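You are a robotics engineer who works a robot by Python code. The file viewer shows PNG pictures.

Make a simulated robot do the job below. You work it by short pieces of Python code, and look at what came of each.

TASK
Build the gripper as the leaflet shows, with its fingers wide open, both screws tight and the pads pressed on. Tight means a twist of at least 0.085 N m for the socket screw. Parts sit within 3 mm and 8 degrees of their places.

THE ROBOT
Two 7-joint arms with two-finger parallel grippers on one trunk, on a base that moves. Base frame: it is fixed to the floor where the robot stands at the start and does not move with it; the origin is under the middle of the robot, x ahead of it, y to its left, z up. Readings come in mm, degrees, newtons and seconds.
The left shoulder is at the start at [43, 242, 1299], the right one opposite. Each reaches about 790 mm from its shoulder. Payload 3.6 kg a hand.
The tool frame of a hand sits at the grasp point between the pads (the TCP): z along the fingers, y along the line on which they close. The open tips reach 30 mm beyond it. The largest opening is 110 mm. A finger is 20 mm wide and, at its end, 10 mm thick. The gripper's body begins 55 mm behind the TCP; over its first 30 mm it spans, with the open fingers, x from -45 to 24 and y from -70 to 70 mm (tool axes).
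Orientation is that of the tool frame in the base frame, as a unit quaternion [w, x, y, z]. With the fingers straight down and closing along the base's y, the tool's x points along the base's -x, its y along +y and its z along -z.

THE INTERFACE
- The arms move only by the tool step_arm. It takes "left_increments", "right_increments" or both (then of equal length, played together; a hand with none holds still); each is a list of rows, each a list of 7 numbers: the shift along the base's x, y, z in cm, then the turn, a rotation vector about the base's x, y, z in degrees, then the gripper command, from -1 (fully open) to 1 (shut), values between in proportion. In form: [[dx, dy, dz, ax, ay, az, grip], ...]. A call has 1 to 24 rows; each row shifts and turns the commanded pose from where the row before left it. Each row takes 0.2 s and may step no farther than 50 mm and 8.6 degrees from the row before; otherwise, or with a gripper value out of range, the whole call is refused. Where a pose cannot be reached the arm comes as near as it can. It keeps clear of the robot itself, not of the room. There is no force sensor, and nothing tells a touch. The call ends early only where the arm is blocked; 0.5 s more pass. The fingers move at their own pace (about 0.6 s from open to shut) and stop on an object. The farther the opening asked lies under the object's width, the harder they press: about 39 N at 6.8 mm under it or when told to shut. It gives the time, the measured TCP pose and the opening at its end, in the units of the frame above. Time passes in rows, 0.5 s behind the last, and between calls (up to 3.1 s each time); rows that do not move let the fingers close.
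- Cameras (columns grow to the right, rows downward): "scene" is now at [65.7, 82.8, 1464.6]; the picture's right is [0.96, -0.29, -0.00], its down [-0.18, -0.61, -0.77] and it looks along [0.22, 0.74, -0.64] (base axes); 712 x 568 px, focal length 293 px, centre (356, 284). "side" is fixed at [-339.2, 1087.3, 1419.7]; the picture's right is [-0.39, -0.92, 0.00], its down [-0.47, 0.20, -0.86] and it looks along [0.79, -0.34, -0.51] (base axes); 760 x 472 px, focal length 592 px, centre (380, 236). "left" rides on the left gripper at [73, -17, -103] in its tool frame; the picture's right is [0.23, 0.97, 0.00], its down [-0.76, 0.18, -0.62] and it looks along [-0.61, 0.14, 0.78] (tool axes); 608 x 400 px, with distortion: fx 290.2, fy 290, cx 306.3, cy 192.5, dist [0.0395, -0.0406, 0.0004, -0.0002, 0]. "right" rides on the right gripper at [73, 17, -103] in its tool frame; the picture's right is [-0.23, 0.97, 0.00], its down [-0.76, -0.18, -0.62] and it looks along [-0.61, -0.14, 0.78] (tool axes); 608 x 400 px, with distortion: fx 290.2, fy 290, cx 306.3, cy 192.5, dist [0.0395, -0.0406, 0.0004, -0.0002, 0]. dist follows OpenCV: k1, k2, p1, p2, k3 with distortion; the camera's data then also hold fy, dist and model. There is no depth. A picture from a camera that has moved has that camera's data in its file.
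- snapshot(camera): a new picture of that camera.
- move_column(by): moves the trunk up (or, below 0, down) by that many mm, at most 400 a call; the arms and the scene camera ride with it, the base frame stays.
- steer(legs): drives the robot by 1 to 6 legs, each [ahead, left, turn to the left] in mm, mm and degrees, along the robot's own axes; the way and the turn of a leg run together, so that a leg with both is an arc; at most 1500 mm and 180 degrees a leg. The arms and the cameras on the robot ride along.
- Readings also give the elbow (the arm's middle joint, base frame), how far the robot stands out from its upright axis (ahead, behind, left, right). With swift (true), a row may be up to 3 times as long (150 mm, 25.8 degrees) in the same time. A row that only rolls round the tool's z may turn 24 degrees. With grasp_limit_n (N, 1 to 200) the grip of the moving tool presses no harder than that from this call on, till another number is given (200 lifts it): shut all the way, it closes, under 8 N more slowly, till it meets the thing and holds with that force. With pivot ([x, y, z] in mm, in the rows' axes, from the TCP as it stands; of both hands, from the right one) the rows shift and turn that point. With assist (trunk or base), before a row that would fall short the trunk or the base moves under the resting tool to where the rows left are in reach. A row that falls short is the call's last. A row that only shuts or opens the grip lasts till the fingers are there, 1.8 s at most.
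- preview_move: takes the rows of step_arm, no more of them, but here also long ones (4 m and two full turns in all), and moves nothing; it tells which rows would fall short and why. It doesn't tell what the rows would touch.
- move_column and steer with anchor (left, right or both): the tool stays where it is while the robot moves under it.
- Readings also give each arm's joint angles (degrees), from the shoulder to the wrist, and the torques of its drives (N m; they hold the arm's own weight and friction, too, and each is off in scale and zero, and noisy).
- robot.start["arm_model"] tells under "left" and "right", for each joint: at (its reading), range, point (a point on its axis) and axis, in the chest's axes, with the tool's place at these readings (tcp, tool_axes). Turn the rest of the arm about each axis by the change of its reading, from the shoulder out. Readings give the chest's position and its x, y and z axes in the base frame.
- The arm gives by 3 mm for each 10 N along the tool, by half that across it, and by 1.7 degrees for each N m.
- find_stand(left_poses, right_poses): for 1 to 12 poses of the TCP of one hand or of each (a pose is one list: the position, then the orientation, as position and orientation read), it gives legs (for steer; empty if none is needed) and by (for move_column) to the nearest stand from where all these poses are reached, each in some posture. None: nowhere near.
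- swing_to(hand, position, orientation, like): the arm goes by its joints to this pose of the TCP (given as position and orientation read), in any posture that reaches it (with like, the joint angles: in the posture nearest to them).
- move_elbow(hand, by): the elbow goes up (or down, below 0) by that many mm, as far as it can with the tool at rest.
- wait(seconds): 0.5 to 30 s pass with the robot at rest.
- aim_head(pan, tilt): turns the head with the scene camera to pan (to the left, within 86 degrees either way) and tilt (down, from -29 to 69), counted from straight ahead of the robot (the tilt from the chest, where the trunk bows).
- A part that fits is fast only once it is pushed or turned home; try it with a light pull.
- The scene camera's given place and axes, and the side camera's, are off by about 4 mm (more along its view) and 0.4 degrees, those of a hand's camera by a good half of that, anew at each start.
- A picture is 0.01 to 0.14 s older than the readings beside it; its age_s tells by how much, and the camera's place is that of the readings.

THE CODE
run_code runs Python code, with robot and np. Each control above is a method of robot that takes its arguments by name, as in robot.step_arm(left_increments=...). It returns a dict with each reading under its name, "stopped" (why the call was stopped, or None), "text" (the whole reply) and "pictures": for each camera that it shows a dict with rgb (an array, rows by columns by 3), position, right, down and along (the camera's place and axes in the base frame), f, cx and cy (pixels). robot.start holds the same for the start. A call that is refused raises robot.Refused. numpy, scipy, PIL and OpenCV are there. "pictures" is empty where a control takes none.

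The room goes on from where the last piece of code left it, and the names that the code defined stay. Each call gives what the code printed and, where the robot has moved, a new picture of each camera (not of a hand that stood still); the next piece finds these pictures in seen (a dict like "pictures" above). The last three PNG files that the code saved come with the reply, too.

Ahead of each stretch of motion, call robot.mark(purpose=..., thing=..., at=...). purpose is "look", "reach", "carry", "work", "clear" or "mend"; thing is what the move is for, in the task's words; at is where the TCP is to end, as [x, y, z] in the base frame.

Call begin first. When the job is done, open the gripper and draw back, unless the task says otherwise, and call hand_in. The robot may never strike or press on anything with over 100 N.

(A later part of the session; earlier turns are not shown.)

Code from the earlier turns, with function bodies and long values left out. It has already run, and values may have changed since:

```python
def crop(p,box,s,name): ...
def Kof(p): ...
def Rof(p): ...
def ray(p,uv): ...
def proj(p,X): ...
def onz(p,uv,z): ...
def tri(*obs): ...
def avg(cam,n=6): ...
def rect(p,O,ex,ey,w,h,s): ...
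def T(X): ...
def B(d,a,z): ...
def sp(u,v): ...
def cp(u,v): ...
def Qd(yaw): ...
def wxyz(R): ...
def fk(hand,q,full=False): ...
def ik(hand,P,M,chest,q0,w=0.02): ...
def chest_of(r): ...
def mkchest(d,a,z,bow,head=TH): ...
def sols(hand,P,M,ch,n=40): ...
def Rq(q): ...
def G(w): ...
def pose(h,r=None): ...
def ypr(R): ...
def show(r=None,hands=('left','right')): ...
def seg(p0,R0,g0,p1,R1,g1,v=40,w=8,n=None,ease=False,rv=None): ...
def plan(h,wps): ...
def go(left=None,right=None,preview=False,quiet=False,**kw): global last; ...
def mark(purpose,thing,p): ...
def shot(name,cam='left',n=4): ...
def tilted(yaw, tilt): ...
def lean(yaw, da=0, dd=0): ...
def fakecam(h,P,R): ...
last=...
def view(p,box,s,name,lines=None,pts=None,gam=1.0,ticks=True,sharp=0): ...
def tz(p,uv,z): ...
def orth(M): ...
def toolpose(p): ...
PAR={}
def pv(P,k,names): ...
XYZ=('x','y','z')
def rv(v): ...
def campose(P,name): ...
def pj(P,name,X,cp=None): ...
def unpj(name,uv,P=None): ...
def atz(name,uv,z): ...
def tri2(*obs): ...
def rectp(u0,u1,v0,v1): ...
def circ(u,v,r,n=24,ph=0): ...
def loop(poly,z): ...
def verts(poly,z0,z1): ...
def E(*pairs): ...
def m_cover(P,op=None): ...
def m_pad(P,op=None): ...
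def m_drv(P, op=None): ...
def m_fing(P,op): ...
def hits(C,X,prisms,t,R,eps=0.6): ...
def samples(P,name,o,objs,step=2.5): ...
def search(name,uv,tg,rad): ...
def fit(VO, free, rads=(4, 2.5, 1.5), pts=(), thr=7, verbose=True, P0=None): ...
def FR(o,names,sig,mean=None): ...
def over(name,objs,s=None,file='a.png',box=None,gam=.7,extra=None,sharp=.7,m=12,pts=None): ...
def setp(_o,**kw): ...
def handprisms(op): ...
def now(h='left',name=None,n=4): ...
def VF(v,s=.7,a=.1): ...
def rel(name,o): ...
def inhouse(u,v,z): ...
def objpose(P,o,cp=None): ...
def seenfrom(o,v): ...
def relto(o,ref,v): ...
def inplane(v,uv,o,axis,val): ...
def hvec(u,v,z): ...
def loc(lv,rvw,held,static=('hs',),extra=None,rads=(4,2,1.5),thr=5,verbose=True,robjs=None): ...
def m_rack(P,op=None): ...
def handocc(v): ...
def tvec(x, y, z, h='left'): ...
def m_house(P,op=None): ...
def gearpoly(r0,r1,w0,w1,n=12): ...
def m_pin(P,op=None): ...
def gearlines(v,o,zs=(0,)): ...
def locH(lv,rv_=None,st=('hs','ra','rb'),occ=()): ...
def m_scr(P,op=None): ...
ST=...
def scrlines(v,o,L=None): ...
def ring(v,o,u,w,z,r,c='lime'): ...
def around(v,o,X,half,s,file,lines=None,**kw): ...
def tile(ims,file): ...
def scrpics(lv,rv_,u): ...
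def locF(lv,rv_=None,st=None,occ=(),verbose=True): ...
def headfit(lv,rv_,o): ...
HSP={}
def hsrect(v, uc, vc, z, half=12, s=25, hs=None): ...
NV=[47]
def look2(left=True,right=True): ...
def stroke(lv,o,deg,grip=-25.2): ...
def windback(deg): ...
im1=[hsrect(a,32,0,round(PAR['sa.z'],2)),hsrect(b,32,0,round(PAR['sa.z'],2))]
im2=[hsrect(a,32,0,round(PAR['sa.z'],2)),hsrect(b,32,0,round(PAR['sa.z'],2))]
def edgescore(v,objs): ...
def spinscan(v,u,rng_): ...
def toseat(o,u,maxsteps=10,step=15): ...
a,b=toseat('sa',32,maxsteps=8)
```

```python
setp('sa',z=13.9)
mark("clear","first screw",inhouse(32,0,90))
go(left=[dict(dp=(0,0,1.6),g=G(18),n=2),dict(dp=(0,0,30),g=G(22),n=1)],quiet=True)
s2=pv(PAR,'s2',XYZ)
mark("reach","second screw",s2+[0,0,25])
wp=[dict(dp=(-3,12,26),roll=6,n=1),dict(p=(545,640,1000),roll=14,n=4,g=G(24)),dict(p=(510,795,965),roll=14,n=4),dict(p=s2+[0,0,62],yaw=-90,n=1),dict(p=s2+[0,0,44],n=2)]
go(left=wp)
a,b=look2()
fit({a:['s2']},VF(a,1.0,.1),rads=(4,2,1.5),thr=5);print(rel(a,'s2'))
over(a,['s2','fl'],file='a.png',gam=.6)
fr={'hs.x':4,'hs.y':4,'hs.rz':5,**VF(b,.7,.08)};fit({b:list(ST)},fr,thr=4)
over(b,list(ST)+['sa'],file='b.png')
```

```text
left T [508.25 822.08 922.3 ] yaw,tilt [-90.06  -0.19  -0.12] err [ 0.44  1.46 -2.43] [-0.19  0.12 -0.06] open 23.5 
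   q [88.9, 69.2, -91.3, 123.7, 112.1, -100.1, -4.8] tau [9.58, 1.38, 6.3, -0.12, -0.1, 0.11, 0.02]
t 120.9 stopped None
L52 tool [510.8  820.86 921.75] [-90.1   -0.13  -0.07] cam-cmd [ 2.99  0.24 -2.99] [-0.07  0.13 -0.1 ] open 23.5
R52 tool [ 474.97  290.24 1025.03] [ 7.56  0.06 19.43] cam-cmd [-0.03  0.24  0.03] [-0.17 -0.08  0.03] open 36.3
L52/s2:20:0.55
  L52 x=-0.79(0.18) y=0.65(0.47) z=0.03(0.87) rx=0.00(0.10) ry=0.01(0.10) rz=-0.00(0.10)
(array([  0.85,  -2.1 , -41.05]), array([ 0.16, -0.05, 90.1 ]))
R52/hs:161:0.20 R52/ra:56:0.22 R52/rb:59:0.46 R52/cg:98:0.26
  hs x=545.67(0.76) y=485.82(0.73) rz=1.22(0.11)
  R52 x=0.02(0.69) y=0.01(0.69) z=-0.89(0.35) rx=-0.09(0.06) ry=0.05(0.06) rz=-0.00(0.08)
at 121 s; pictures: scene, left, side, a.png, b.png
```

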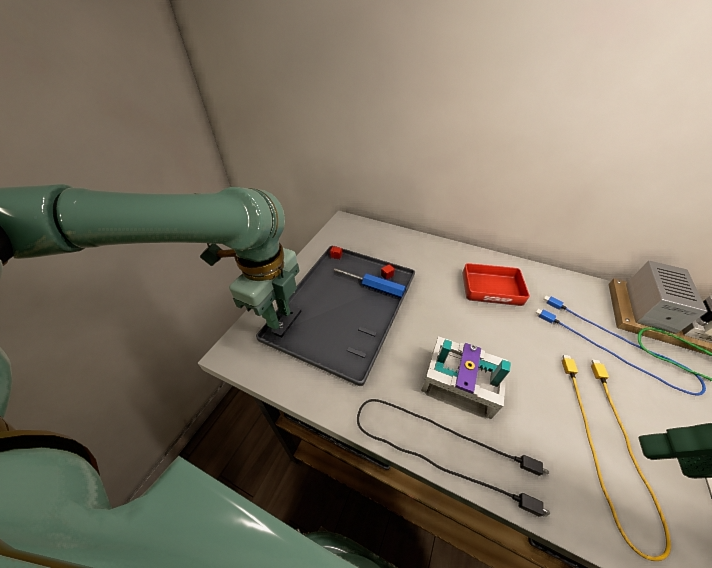

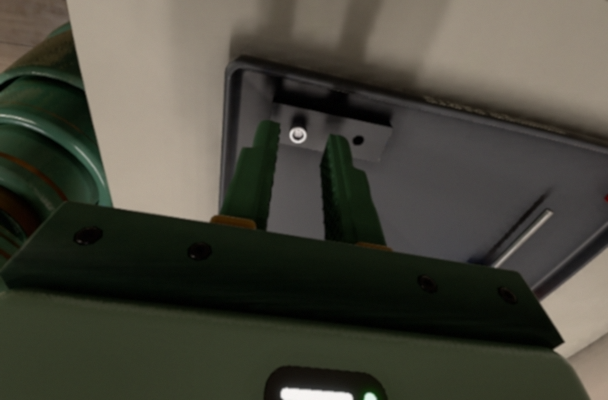

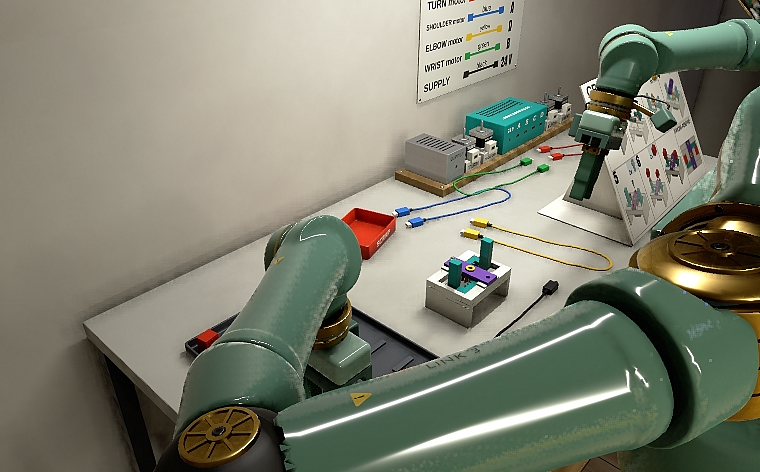

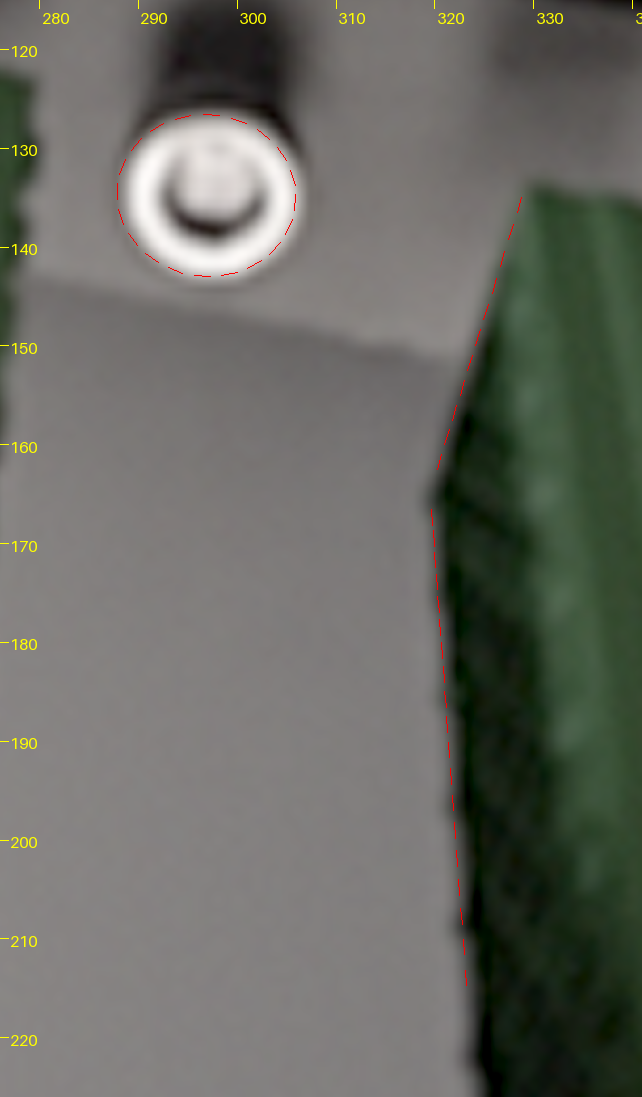

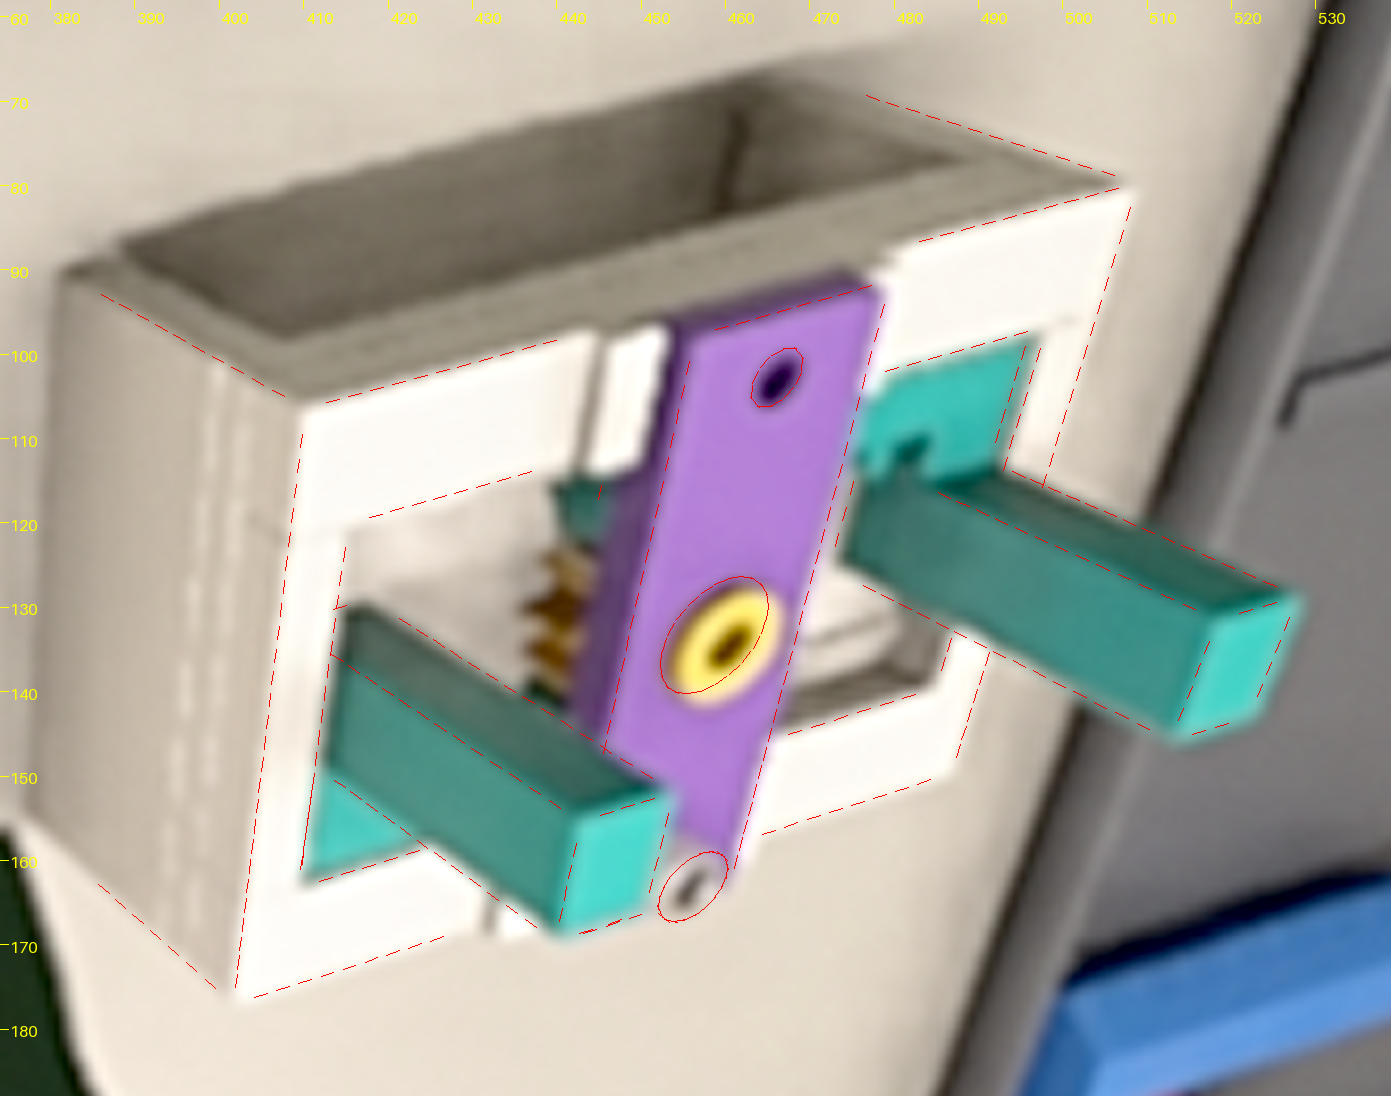

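```python
go(left=[dict(dp=tvec(.5,-1.2,-12),g=G(20),n=1),dict(dp=(0,0,-6),n=1),dict(n=1)])
a,b=look2(right=False)
fit({a:['s2']},VF(a,1.0,.1),rads=(4,2,1.5),thr=5);print(rel(a,'s2'))
over(a,['s2','fl'],file='a.png',gam=.6)
```

```text
left T [506.45 821.25 903.8 ] yaw,tilt [-90.22  -0.19  -0.12] err [-0.16  1.13 -2.93] [-0.19  0.12 -0.22] open 20.6 
   q [86.3, 69.0, -91.9, 123.5, 108.4, -97.5, -5.5] tau [10.57, 2.23, 6.37, 0.67, 0.02, -0.05, 0.05]
t 121.7 stopped None
L53 tool [506.5  820.21 902.07] [-90.15  -0.21  -0.1 ] cam-cmd [-0.11  0.1  -4.66] [-0.1   0.21 -0.15] open 20.6
L53/s2:18:0.64
  L53 x=-0.25(0.14) y=0.07(0.52) z=0.32(0.86) rx=-0.00(0.10) ry=0.00(0.10) rz=0.00(0.10)
(array([ -0.38,   1.64, -21.65]), array([ 0.25, -0.08, 90.15]))
at 122 s; pictures: scene, left, side, a.png
```

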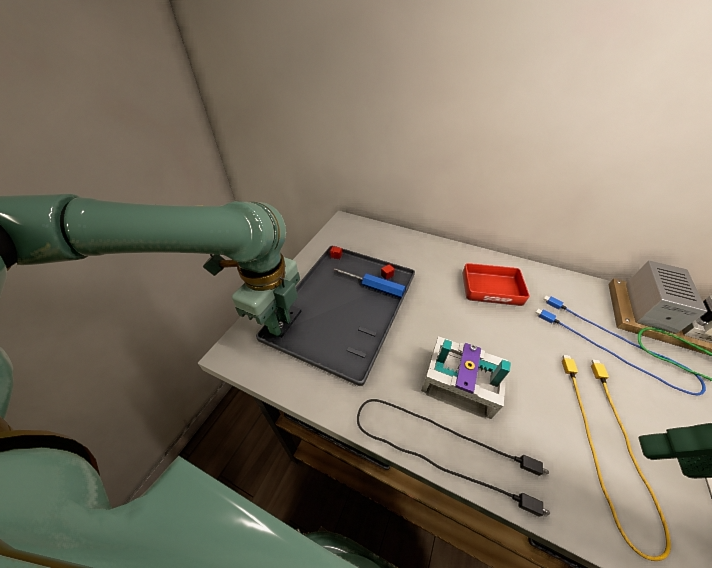

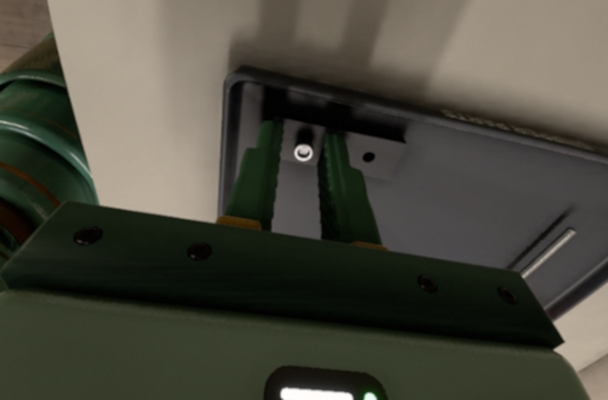

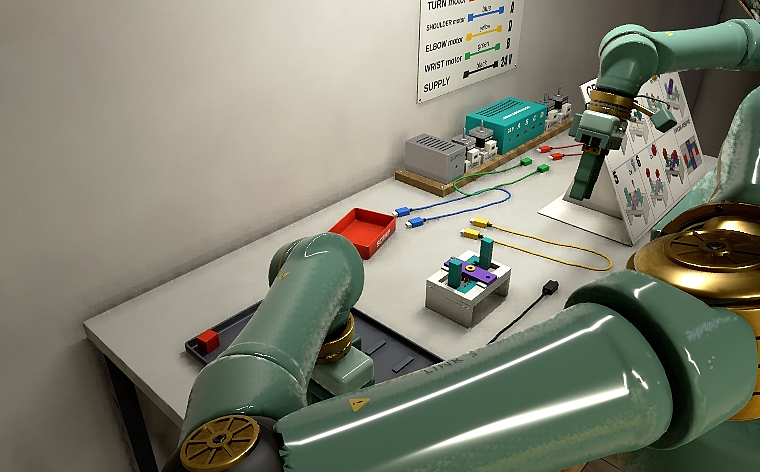

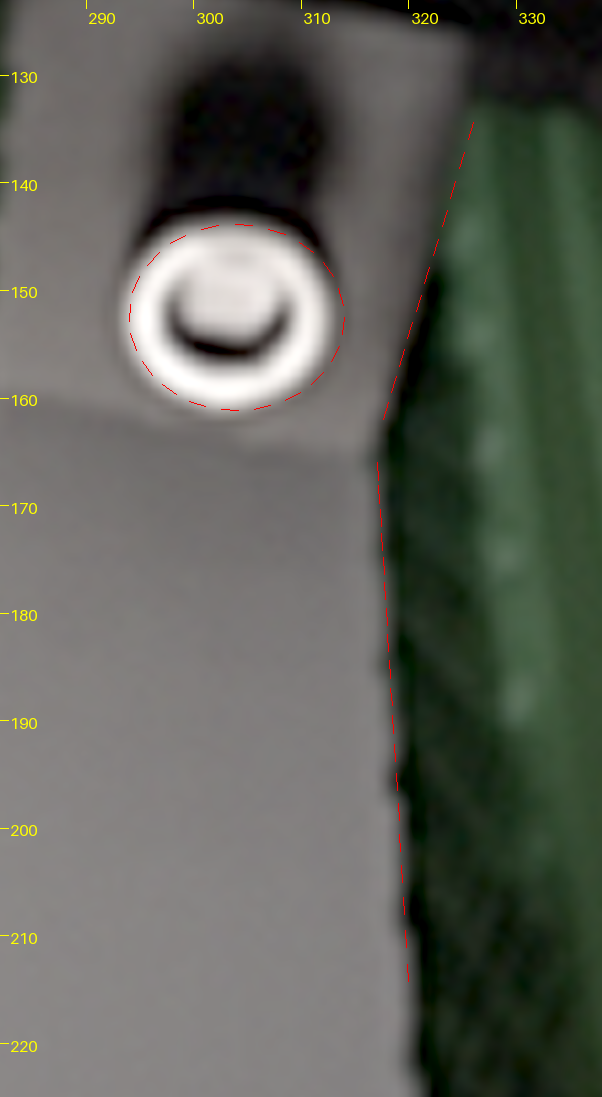

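```python
mark('reach','second socket screw',(507.8,820.6,906))
go(left=[dict(dp=tvec(-.3,1.2,2.6),n=1)])
a,_=look2(True,False)
fit({a:['s2']},VF(a,1.5,.05),thr=4,rads=(5,2.5,1.5))
print(rel(a,'s2'))
around(a,'s2',(0,0,-3),40,10,'a.png',scrlines(a,'s2'),gam=.6,sharp=.7)
```

```text
left T [508.85 820.49 906.8 ] yaw,tilt [-90.22  -0.19  -0.12] err [ 1.04  0.08 -2.53] [-0.19  0.12 -0.22] open 20.6 
   q [86.7, 68.8, -91.7, 123.3, 109.1, -97.9, -5.4] tau [9.92, 1.33, 6.38, 0.4, -0.02, -0.11, 0.08]
t 122.1 stopped None
L54 tool [508.28 819.55 905.93] [-90.12  -0.15  -0.06] cam-cmd [ 0.47 -0.86 -3.4 ] [-0.06  0.15 -0.12] open 20.6
L54/s2:20:0.61
  L54 x=-0.34(0.15) y=0.73(0.74) z=0.64(1.26) rx=-0.00(0.05) ry=-0.00(0.05) rz=0.00(0.05)
(array([ -0.36,  -0.06, -25.85]), array([ 0.17, -0.07, 90.12]))
at 122 s; pictures: scene, side, a.png
```

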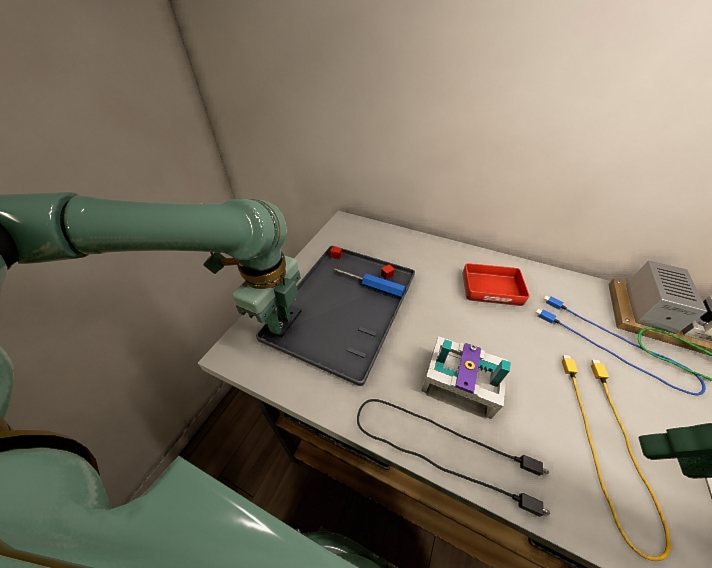

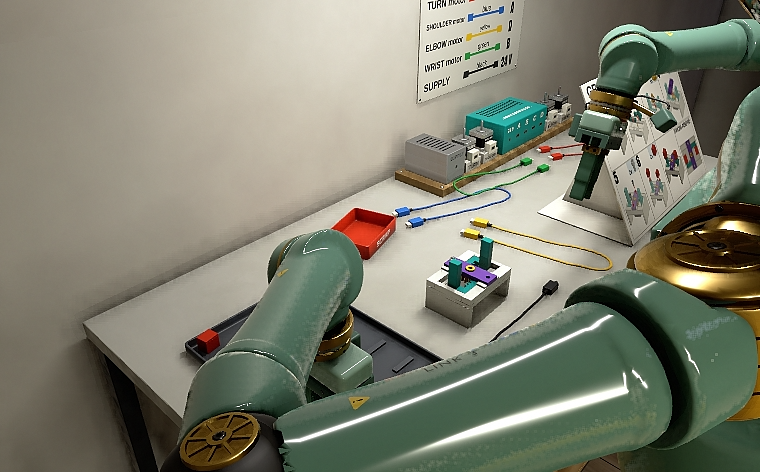

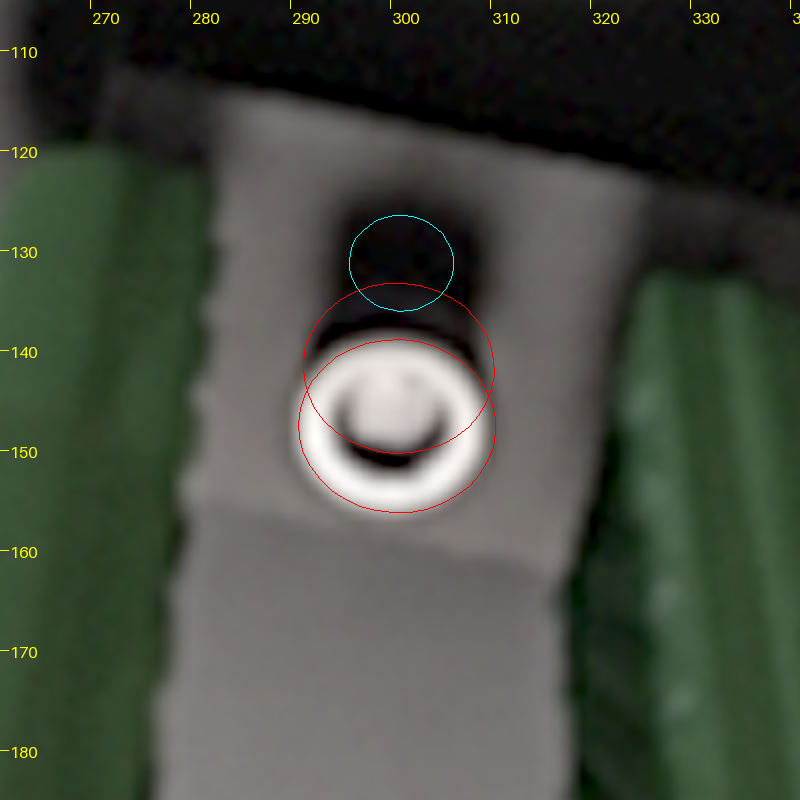

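```python
go(left=[dict(g=1,n=1)])
if last['left_opening']>7.5:
    mark('carry','second socket screw',tuple(inhouse(-32,0,57)))
    go(left=[dict(dp=(0,0,15),n=2)])
a,_=look2(True,False)
setp('sh',x=-.36,y=0,z=-25.5)
fit({a:['sh']},FR('sh','x y z',1.5),thr=4,rads=(4,2.5,1.5))
around(a,'sh',(0,0,-3),40,10,'a.png',scrlines(a,'sh'),gam=.6,sharp=.7)
```

```text
left T [508.89 820.58 906.6 ] yaw,tilt [-90.12  -0.16   0.03] err [ 1.08  0.17 -2.73] [-0.03  0.16 -0.12] open 9.1 
   q [86.6, 68.8, -91.7, 123.5, 108.7, -97.9, -5.2] tau [9.56, 1.4, 6.44, 0.54, 0.05, -0.08, 0.0]
t 123.3 stopped None
left T [508.35 819.62 922.5 ] yaw,tilt [-90.12   0.     0.  ] err [ 0.54 -0.79 -1.83] [ 0.    0.   -0.12] open 9.1 
   q [88.6, 69.4, -91.0, 124.5, 111.8, -100.3, -4.0] tau [10.23, 1.89, 6.44, 0.44, 0.02, -0.06, 0.08]
t 124.2 stopped None
L55 tool [508.41 819.69 922.47] [-90.03   0.06   0.04] cam-cmd [ 0.6  -0.72 -1.86] [ 0.04 -0.06 -0.03] open 9.1
L55/sh:11:0.46
  sh x=0.18(0.73) y=-0.29(0.26) z=-25.76(1.28)
at 124 s; pictures: scene, left, side, a.png
```

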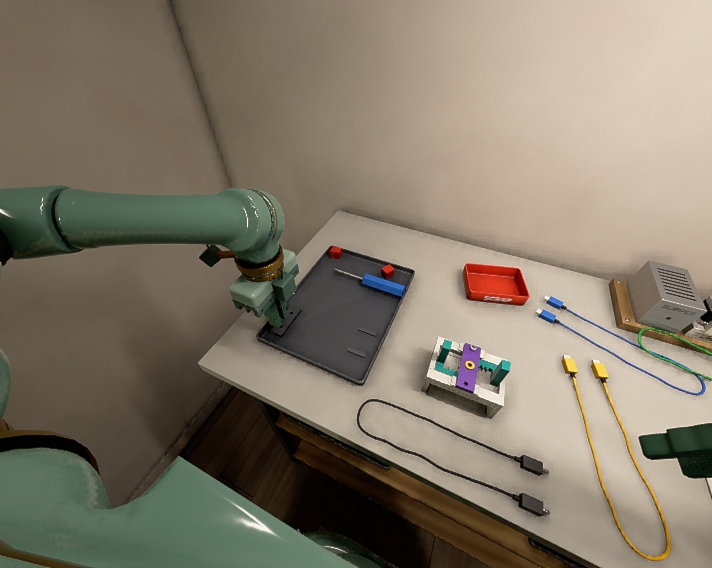

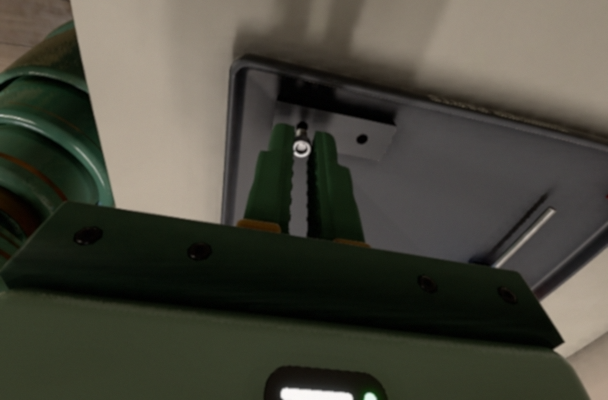

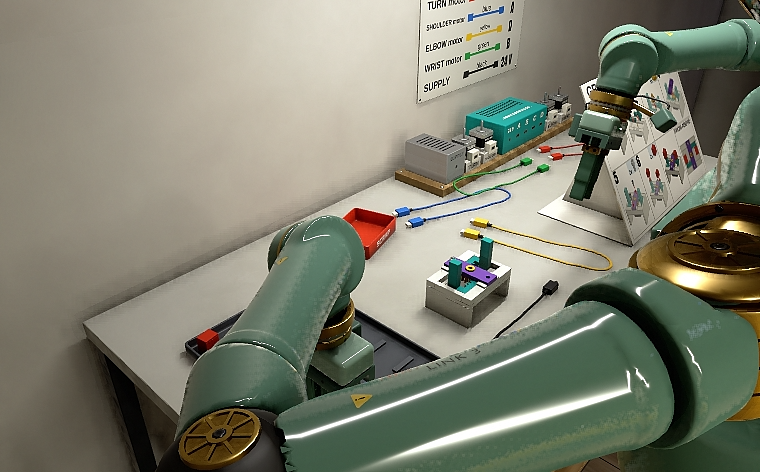

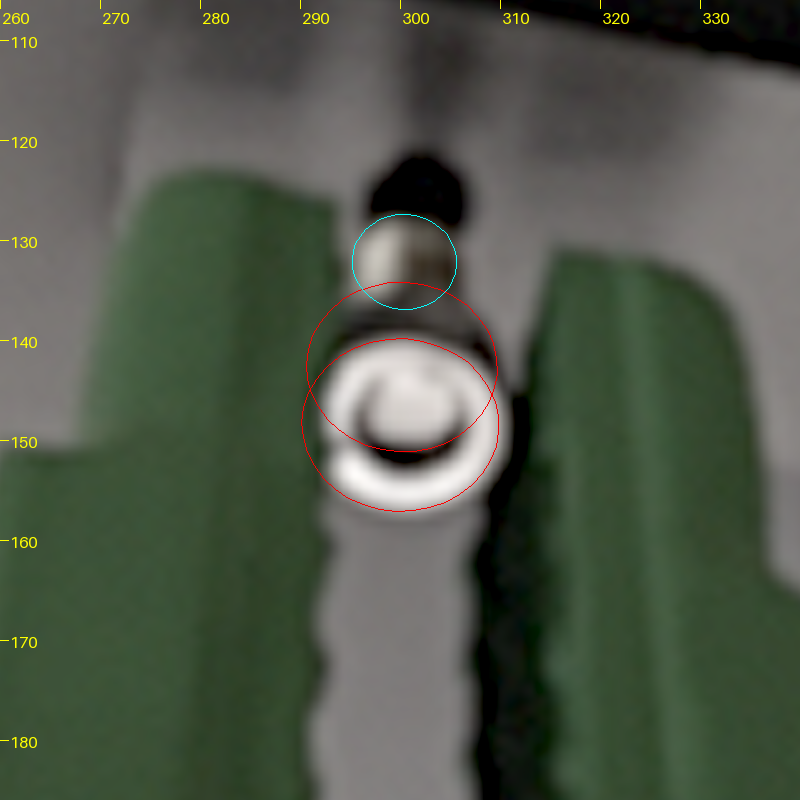

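```python
tgt=inhouse(-32,0,59);print(tgt)
wp=[dict(p=(505,760,995),roll=26,n=4),dict(p=(510,560,1003),roll=68,n=8),dict(p=(tgt[0],tgt[1]+6,992),roll=24,n=3),dict(p=tuple(tgt),roll=7,n=2)]
go(left=wp,preview=True)
go(left=wp)
a,b=look2()
locF(a,b,occ=['sh'])
print(relto('sh','hs',a))
scrpics(a,b,-32)
```

```text
[513.67 485.14 970.53]
17 rows; every row is in reach
left T [514.87 485.86 969.6 ] yaw,tilt [34.78 -0.09 -0.24] err [ 1.2   0.73 -0.93] [-0.26 -0.01 -0.22] open 9.1 
   q [114.8, 5.4, -109.8, 101.8, 126.3, -82.1, 149.1] tau [14.61, 0.93, 7.11, -2.16, 0.01, -0.04, 0.06]
t 128.6 stopped None
L56 tool [516.59 485.47 968.8 ] [34.87 -0.05 -0.16] cam-cmd [ 2.92  0.33 -1.73] [-0.16  0.05 -0.13] open 9.1
R56 tool [ 475.14  289.95 1024.93] [ 7.56  0.05 19.45] cam-cmd [ 0.14 -0.05 -0.07] [-0.16 -0.07  0.03] open 36.3
L56/hs:192:0.26 L56/ra:97:1.02 L56/rb:25:1.13 L56/cg:94:0.46 R56/hs:134:0.22 R56/ra:57:0.38 R56/rb:2:2.12 R56/cg:81:0.35
  hs x=546.04(0.65) y=485.71(0.65) rz=1.22(0.08)
  L56 x=-0.22(0.65) y=0.39(0.65) z=-0.33(0.16) rx=-0.07(0.06) ry=0.09(0.07) rz=-0.04(0.07)
  R56 x=0.20(0.65) y=-0.39(0.65) z=-0.80(0.39) rx=-0.05(0.06) ry=0.02(0.07) rz=0.03(0.07)
(array([-29.42,   0.53,  31.18]), array([-0.18,  0.21, 33.61]))
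at 129 s; pictures: scene, left, side, a.png
```

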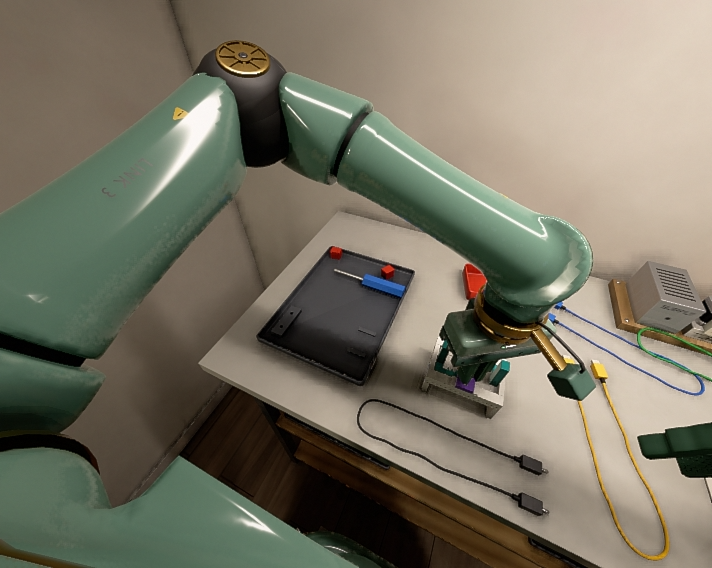

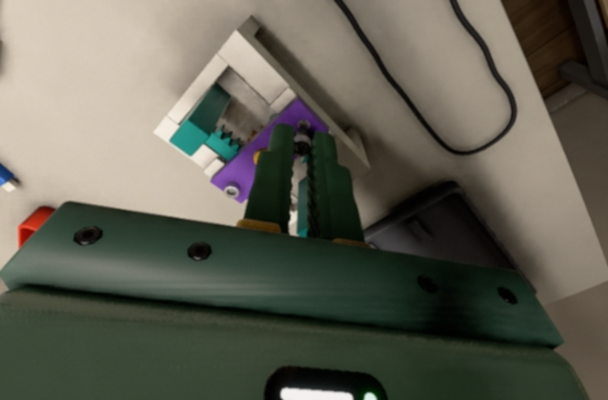

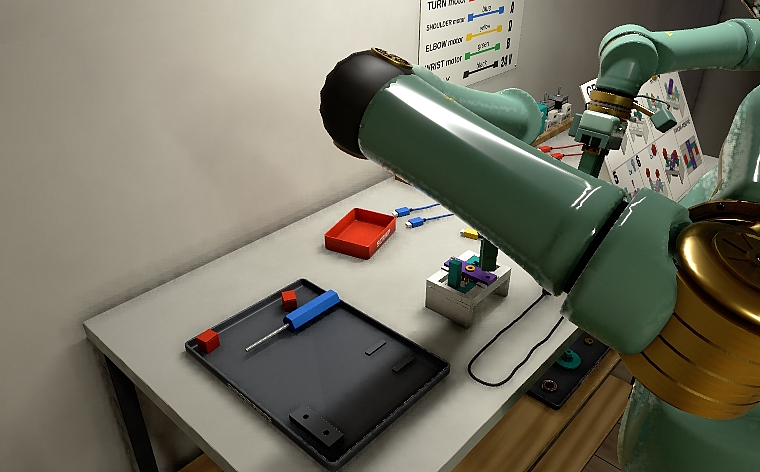

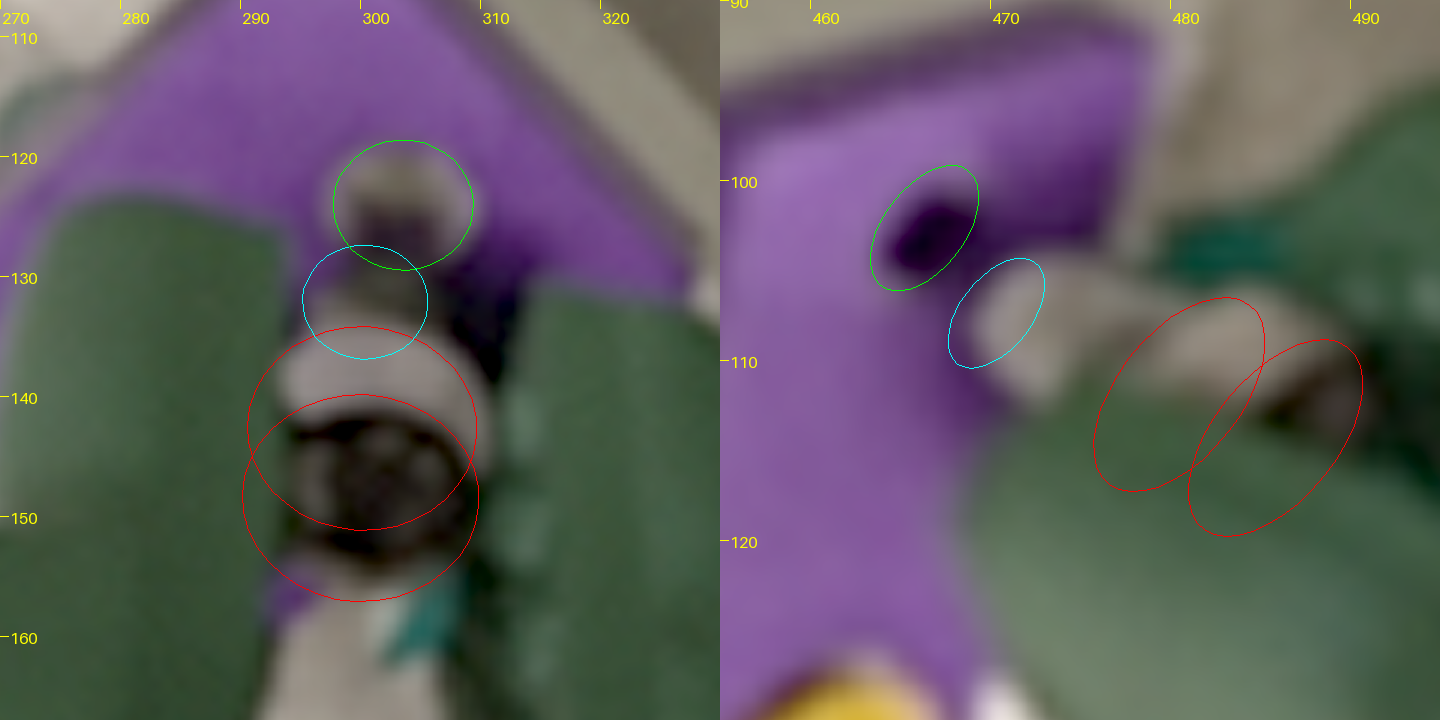

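```python
setp('sh',x=-.5,y=0.1,z=-25.1)
print(relto('sh','hs',a))
scrpics(a,b,-32)
```

```text
(array([-30.2 ,   0.48,  31.84]), array([-0.18,  0.21, 33.61]))
at 129 s; pictures: a.png
```

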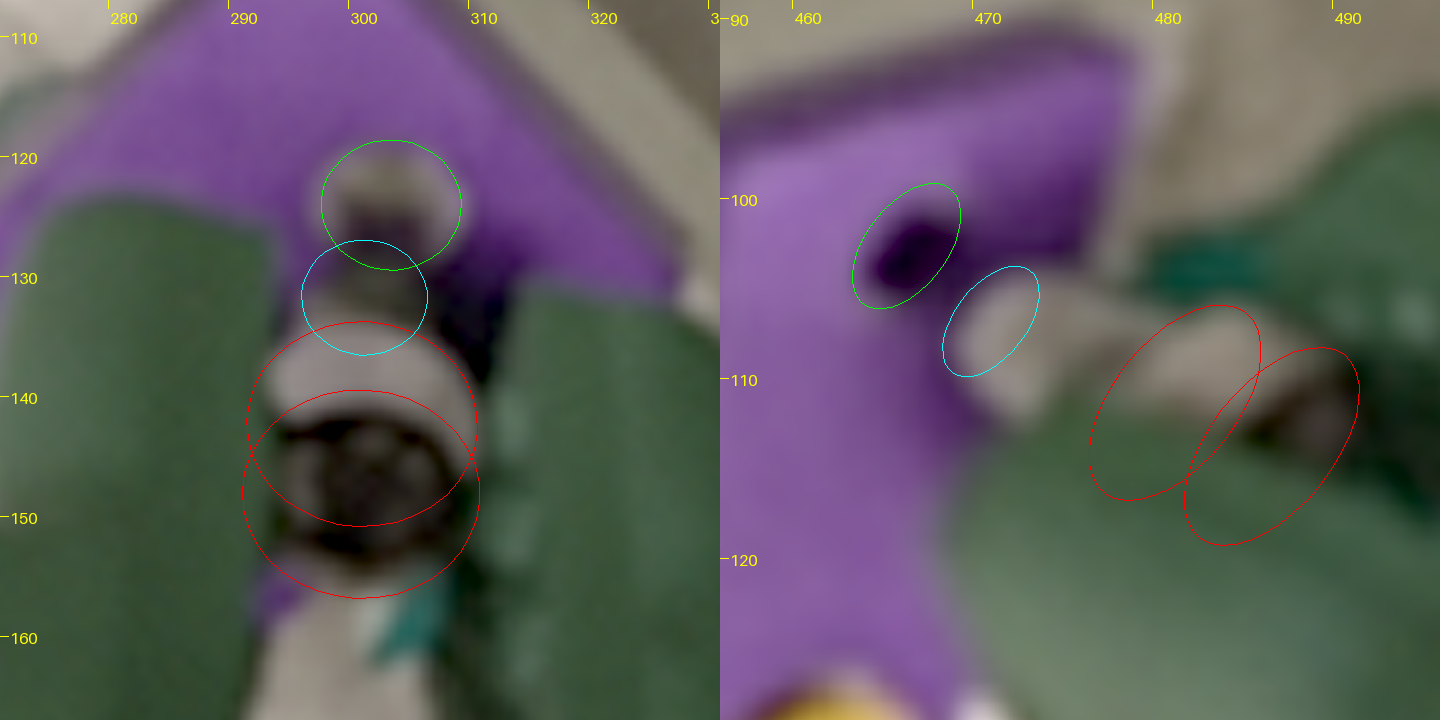

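```python
go(left=[dict(dp=hvec(-1.7,-.4,-3.8),n=1)])
a,b=look2()
locF(a,b,occ=['sh'])
print(relto('sh','hs',a))
scrpics(a,b,-32)
```

```text
left T [514.18 486.28 966.8 ] yaw,tilt [34.78 -0.1  -0.12] err [2.2  1.58 0.07] [-0.16  0.04 -0.22] open 9.1 
   q [114.6, 5.2, -109.9, 102.1, 125.9, -81.7, 149.5] tau [13.85, 1.16, 6.56, -2.29, -0.04, 0.01, 0.0]
t 129.2 stopped None
L57 tool [514.77 485.95 966.67] [34.88 -0.12 -0.13] cam-cmd [ 2.79  1.25 -0.06] [-0.13  0.12 -0.12] open 9.1
R57 tool [ 474.97  290.02 1025.03] [ 7.55  0.06 19.44] cam-cmd [-0.03  0.02  0.03] [-0.16 -0.07  0.02] open 36.3
L57/hs:179:0.20 L57/ra:104:0.94 L57/rb:24:1.05 L57/cg:80:0.54 R57/hs:133:0.20 R57/ra:57:0.35 R57/cg:79:0.42
  hs x=546.13(0.65) y=486.28(0.65) rz=1.27(0.08)
  L57 x=-0.32(0.65) y=-0.09(0.65) z=-0.57(0.15) rx=-0.11(0.06) ry=0.08(0.07) rz=-0.04(0.07)
  R57 x=0.32(0.65) y=0.06(0.65) z=-0.71(0.39) rx=-0.05(0.06) ry=0.03(0.07) rz=0.03(0.07)
(array([-32.25,  -0.01,  29.47]), array([-0.16,  0.27, 33.57]))
at 129 s; pictures: scene, side, a.png
```

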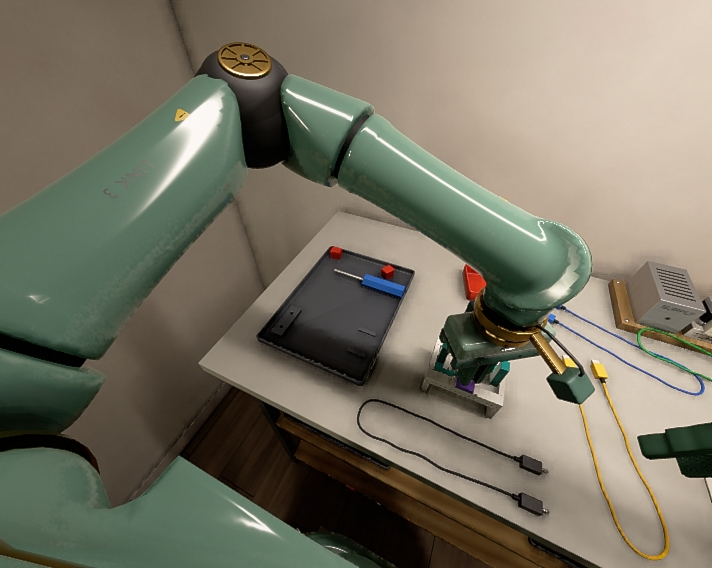

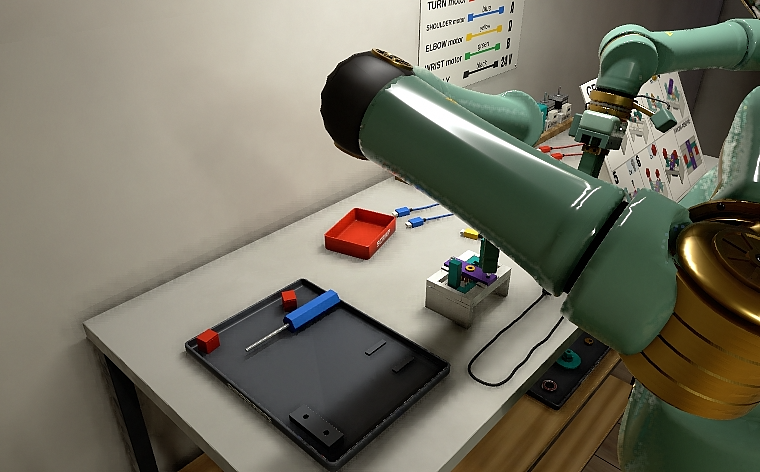

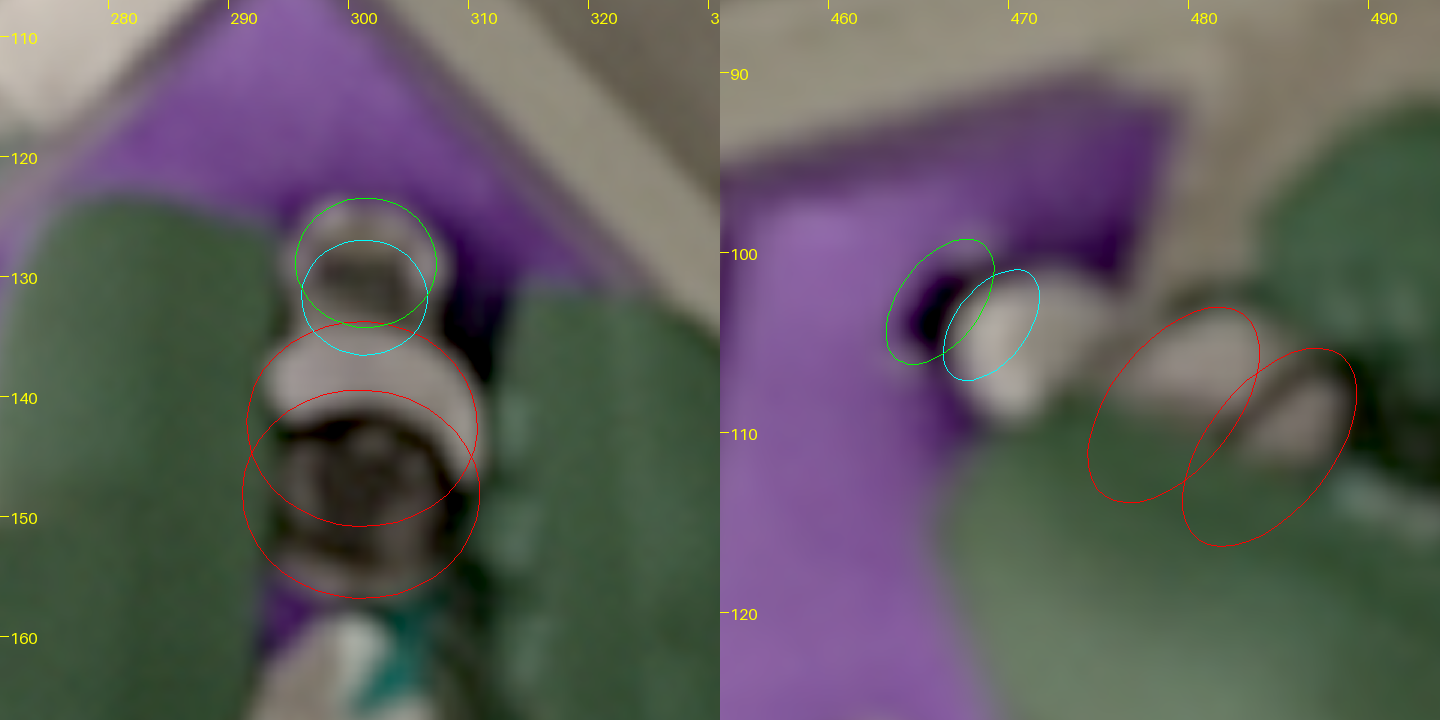

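```python
go(left=[dict(dp=hvec(0.3,0.2,-6.5),n=2)])
a,b=look2()
locF(a,b,occ=['sh'])
print(relto('sh','hs',a))
scrpics(a,b,-32)
```

```text
left T [514.06 484.8  959.2 ] yaw,tilt [34.78 -0.1  -0.12] err [ 1.79 -0.11 -1.03] [-0.16  0.04 -0.22] open 9.1 
   q [113.8, 4.9, -110.4, 101.8, 124.9, -81.2, 149.5] tau [14.09, 1.37, 6.82, -1.98, -0.1, 0.06, 0.01]
t 129.9 stopped None
L58 tool [514.01 484.44 958.22] [34.86 -0.02 -0.17] cam-cmd [ 1.73 -0.47 -2.01] [-0.17  0.02 -0.14] open 9.1
R58 tool [ 474.96  290.03 1024.93] [ 7.56  0.05 19.44] cam-cmd [-0.04  0.03 -0.07] [-0.16 -0.06  0.03] open 36.3
L58/hs:183:0.25 L58/ra:111:0.70 L58/rb:20:1.07 L58/cg:76:0.35 R58/hs:128:0.22 R58/ra:57:0.42 R58/cg:71:0.38
  hs x=545.39(0.65) y=485.64(0.65) rz=1.39(0.08)
  L58 x=0.06(0.65) y=0.21(0.65) z=0.65(0.15) rx=-0.09(0.06) ry=0.10(0.07) rz=-0.02(0.07)
  R58 x=-0.02(0.65) y=-0.18(0.65) z=-0.83(0.41) rx=-0.04(0.07) ry=0.04(0.07) rz=0.02(0.07)
(array([-31.86,  -0.54,  22.24]), array([-0.21,  0.19, 33.44]))
at 130 s; pictures: scene, left, side, a.png
```

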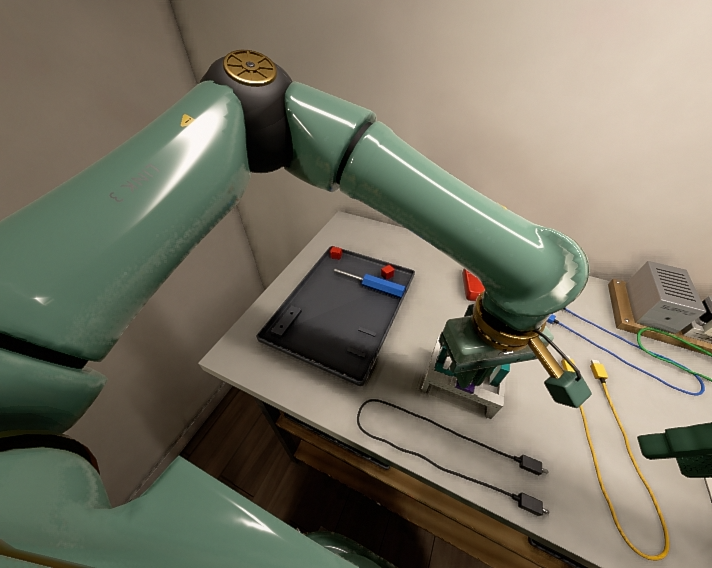

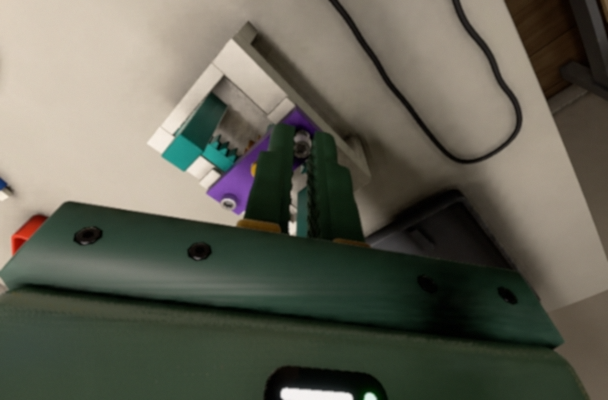

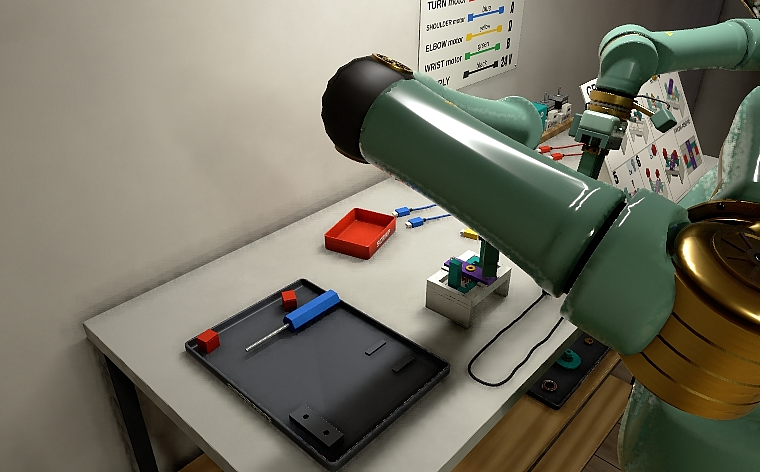

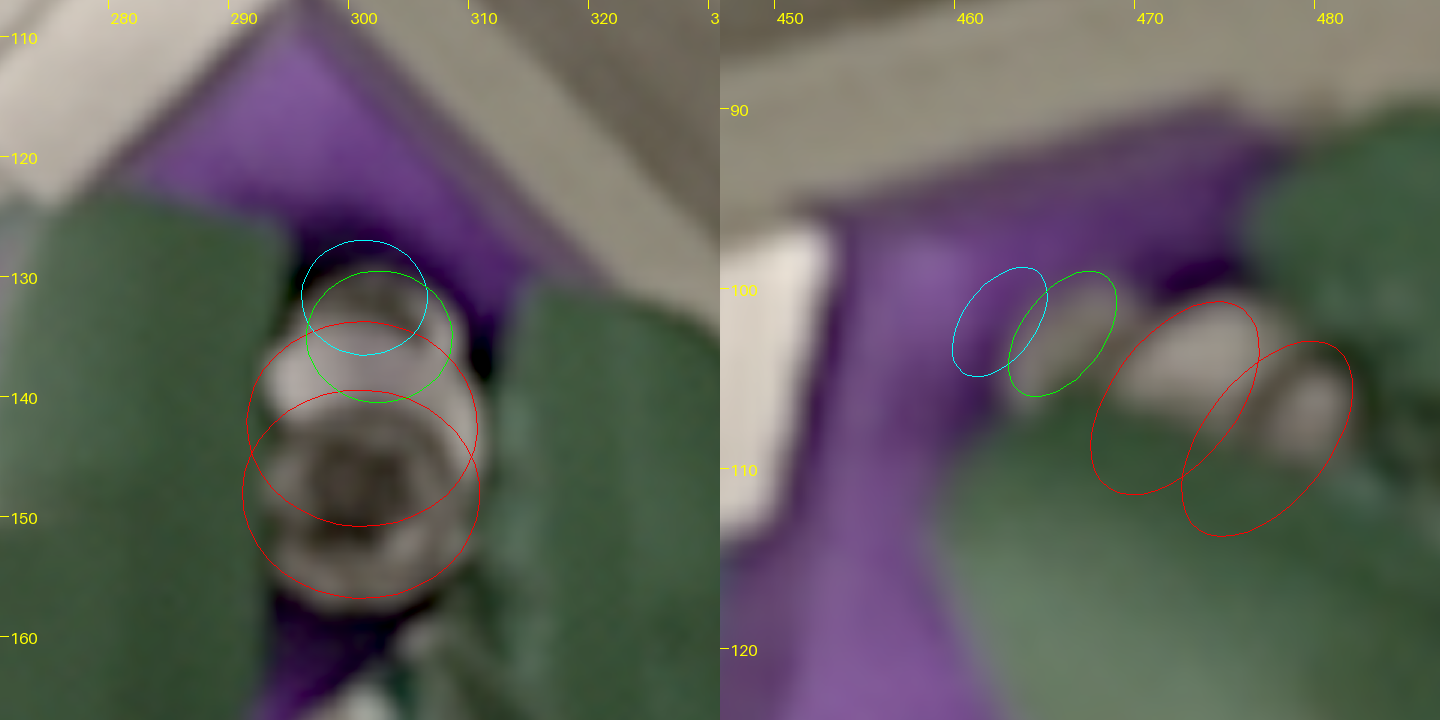

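```python
go(left=[dict(dp=hvec(-0.2,0.4,-5.8),n=2)])
a,b=look2()
locF(a,b,occ=['sh'])
print(relto('sh','hs',a))
scrpics(a,b,-32)
```

```text
left T [512.69 484.43 954.  ] yaw,tilt [34.78 -0.09 -0.24] err [ 0.62 -0.87 -0.43] [-0.26 -0.01 -0.22] open 9.1 
   q [113.2, 4.6, -110.8, 101.6, 124.1, -80.7, 149.5] tau [13.95, 1.06, 6.17, -2.62, -0.09, -0.14, 0.12]
t 130.7 stopped None
L59 tool [513.37 484.17 953.39] [34.78 -0.09 -0.24] cam-cmd [ 1.31 -1.13 -1.04] [-0.25  0.09 -0.22] open 9.1
R59 tool [ 474.57  290.01 1025.17] [ 7.55  0.08 19.45] cam-cmd [-0.43  0.01  0.17] [-0.16 -0.1   0.02] open 36.3
L59/hs:187:0.23 L59/ra:118:0.54 L59/rb:16:1.94 L59/cg:68:0.41 R59/hs:127:0.24 R59/ra:57:0.28 R59/cg:60:0.34
  hs x=544.87(0.65) y=484.77(0.65) rz=2.29(0.08)
  L59 x=0.13(0.65) y=-0.25(0.65) z=0.17(0.12) rx=-0.01(0.06) ry=0.01(0.06) rz=-0.00(0.07)
  R59 x=-0.10(0.65) y=0.29(0.65) z=-1.09(0.41) rx=-0.04(0.07) ry=0.01(0.07) rz=0.00(0.07)
(array([-31.9 ,   0.12,  16.93]), array([-0.21,  0.17, 32.49]))
at 131 s; pictures: scene, left, side, a.png
```

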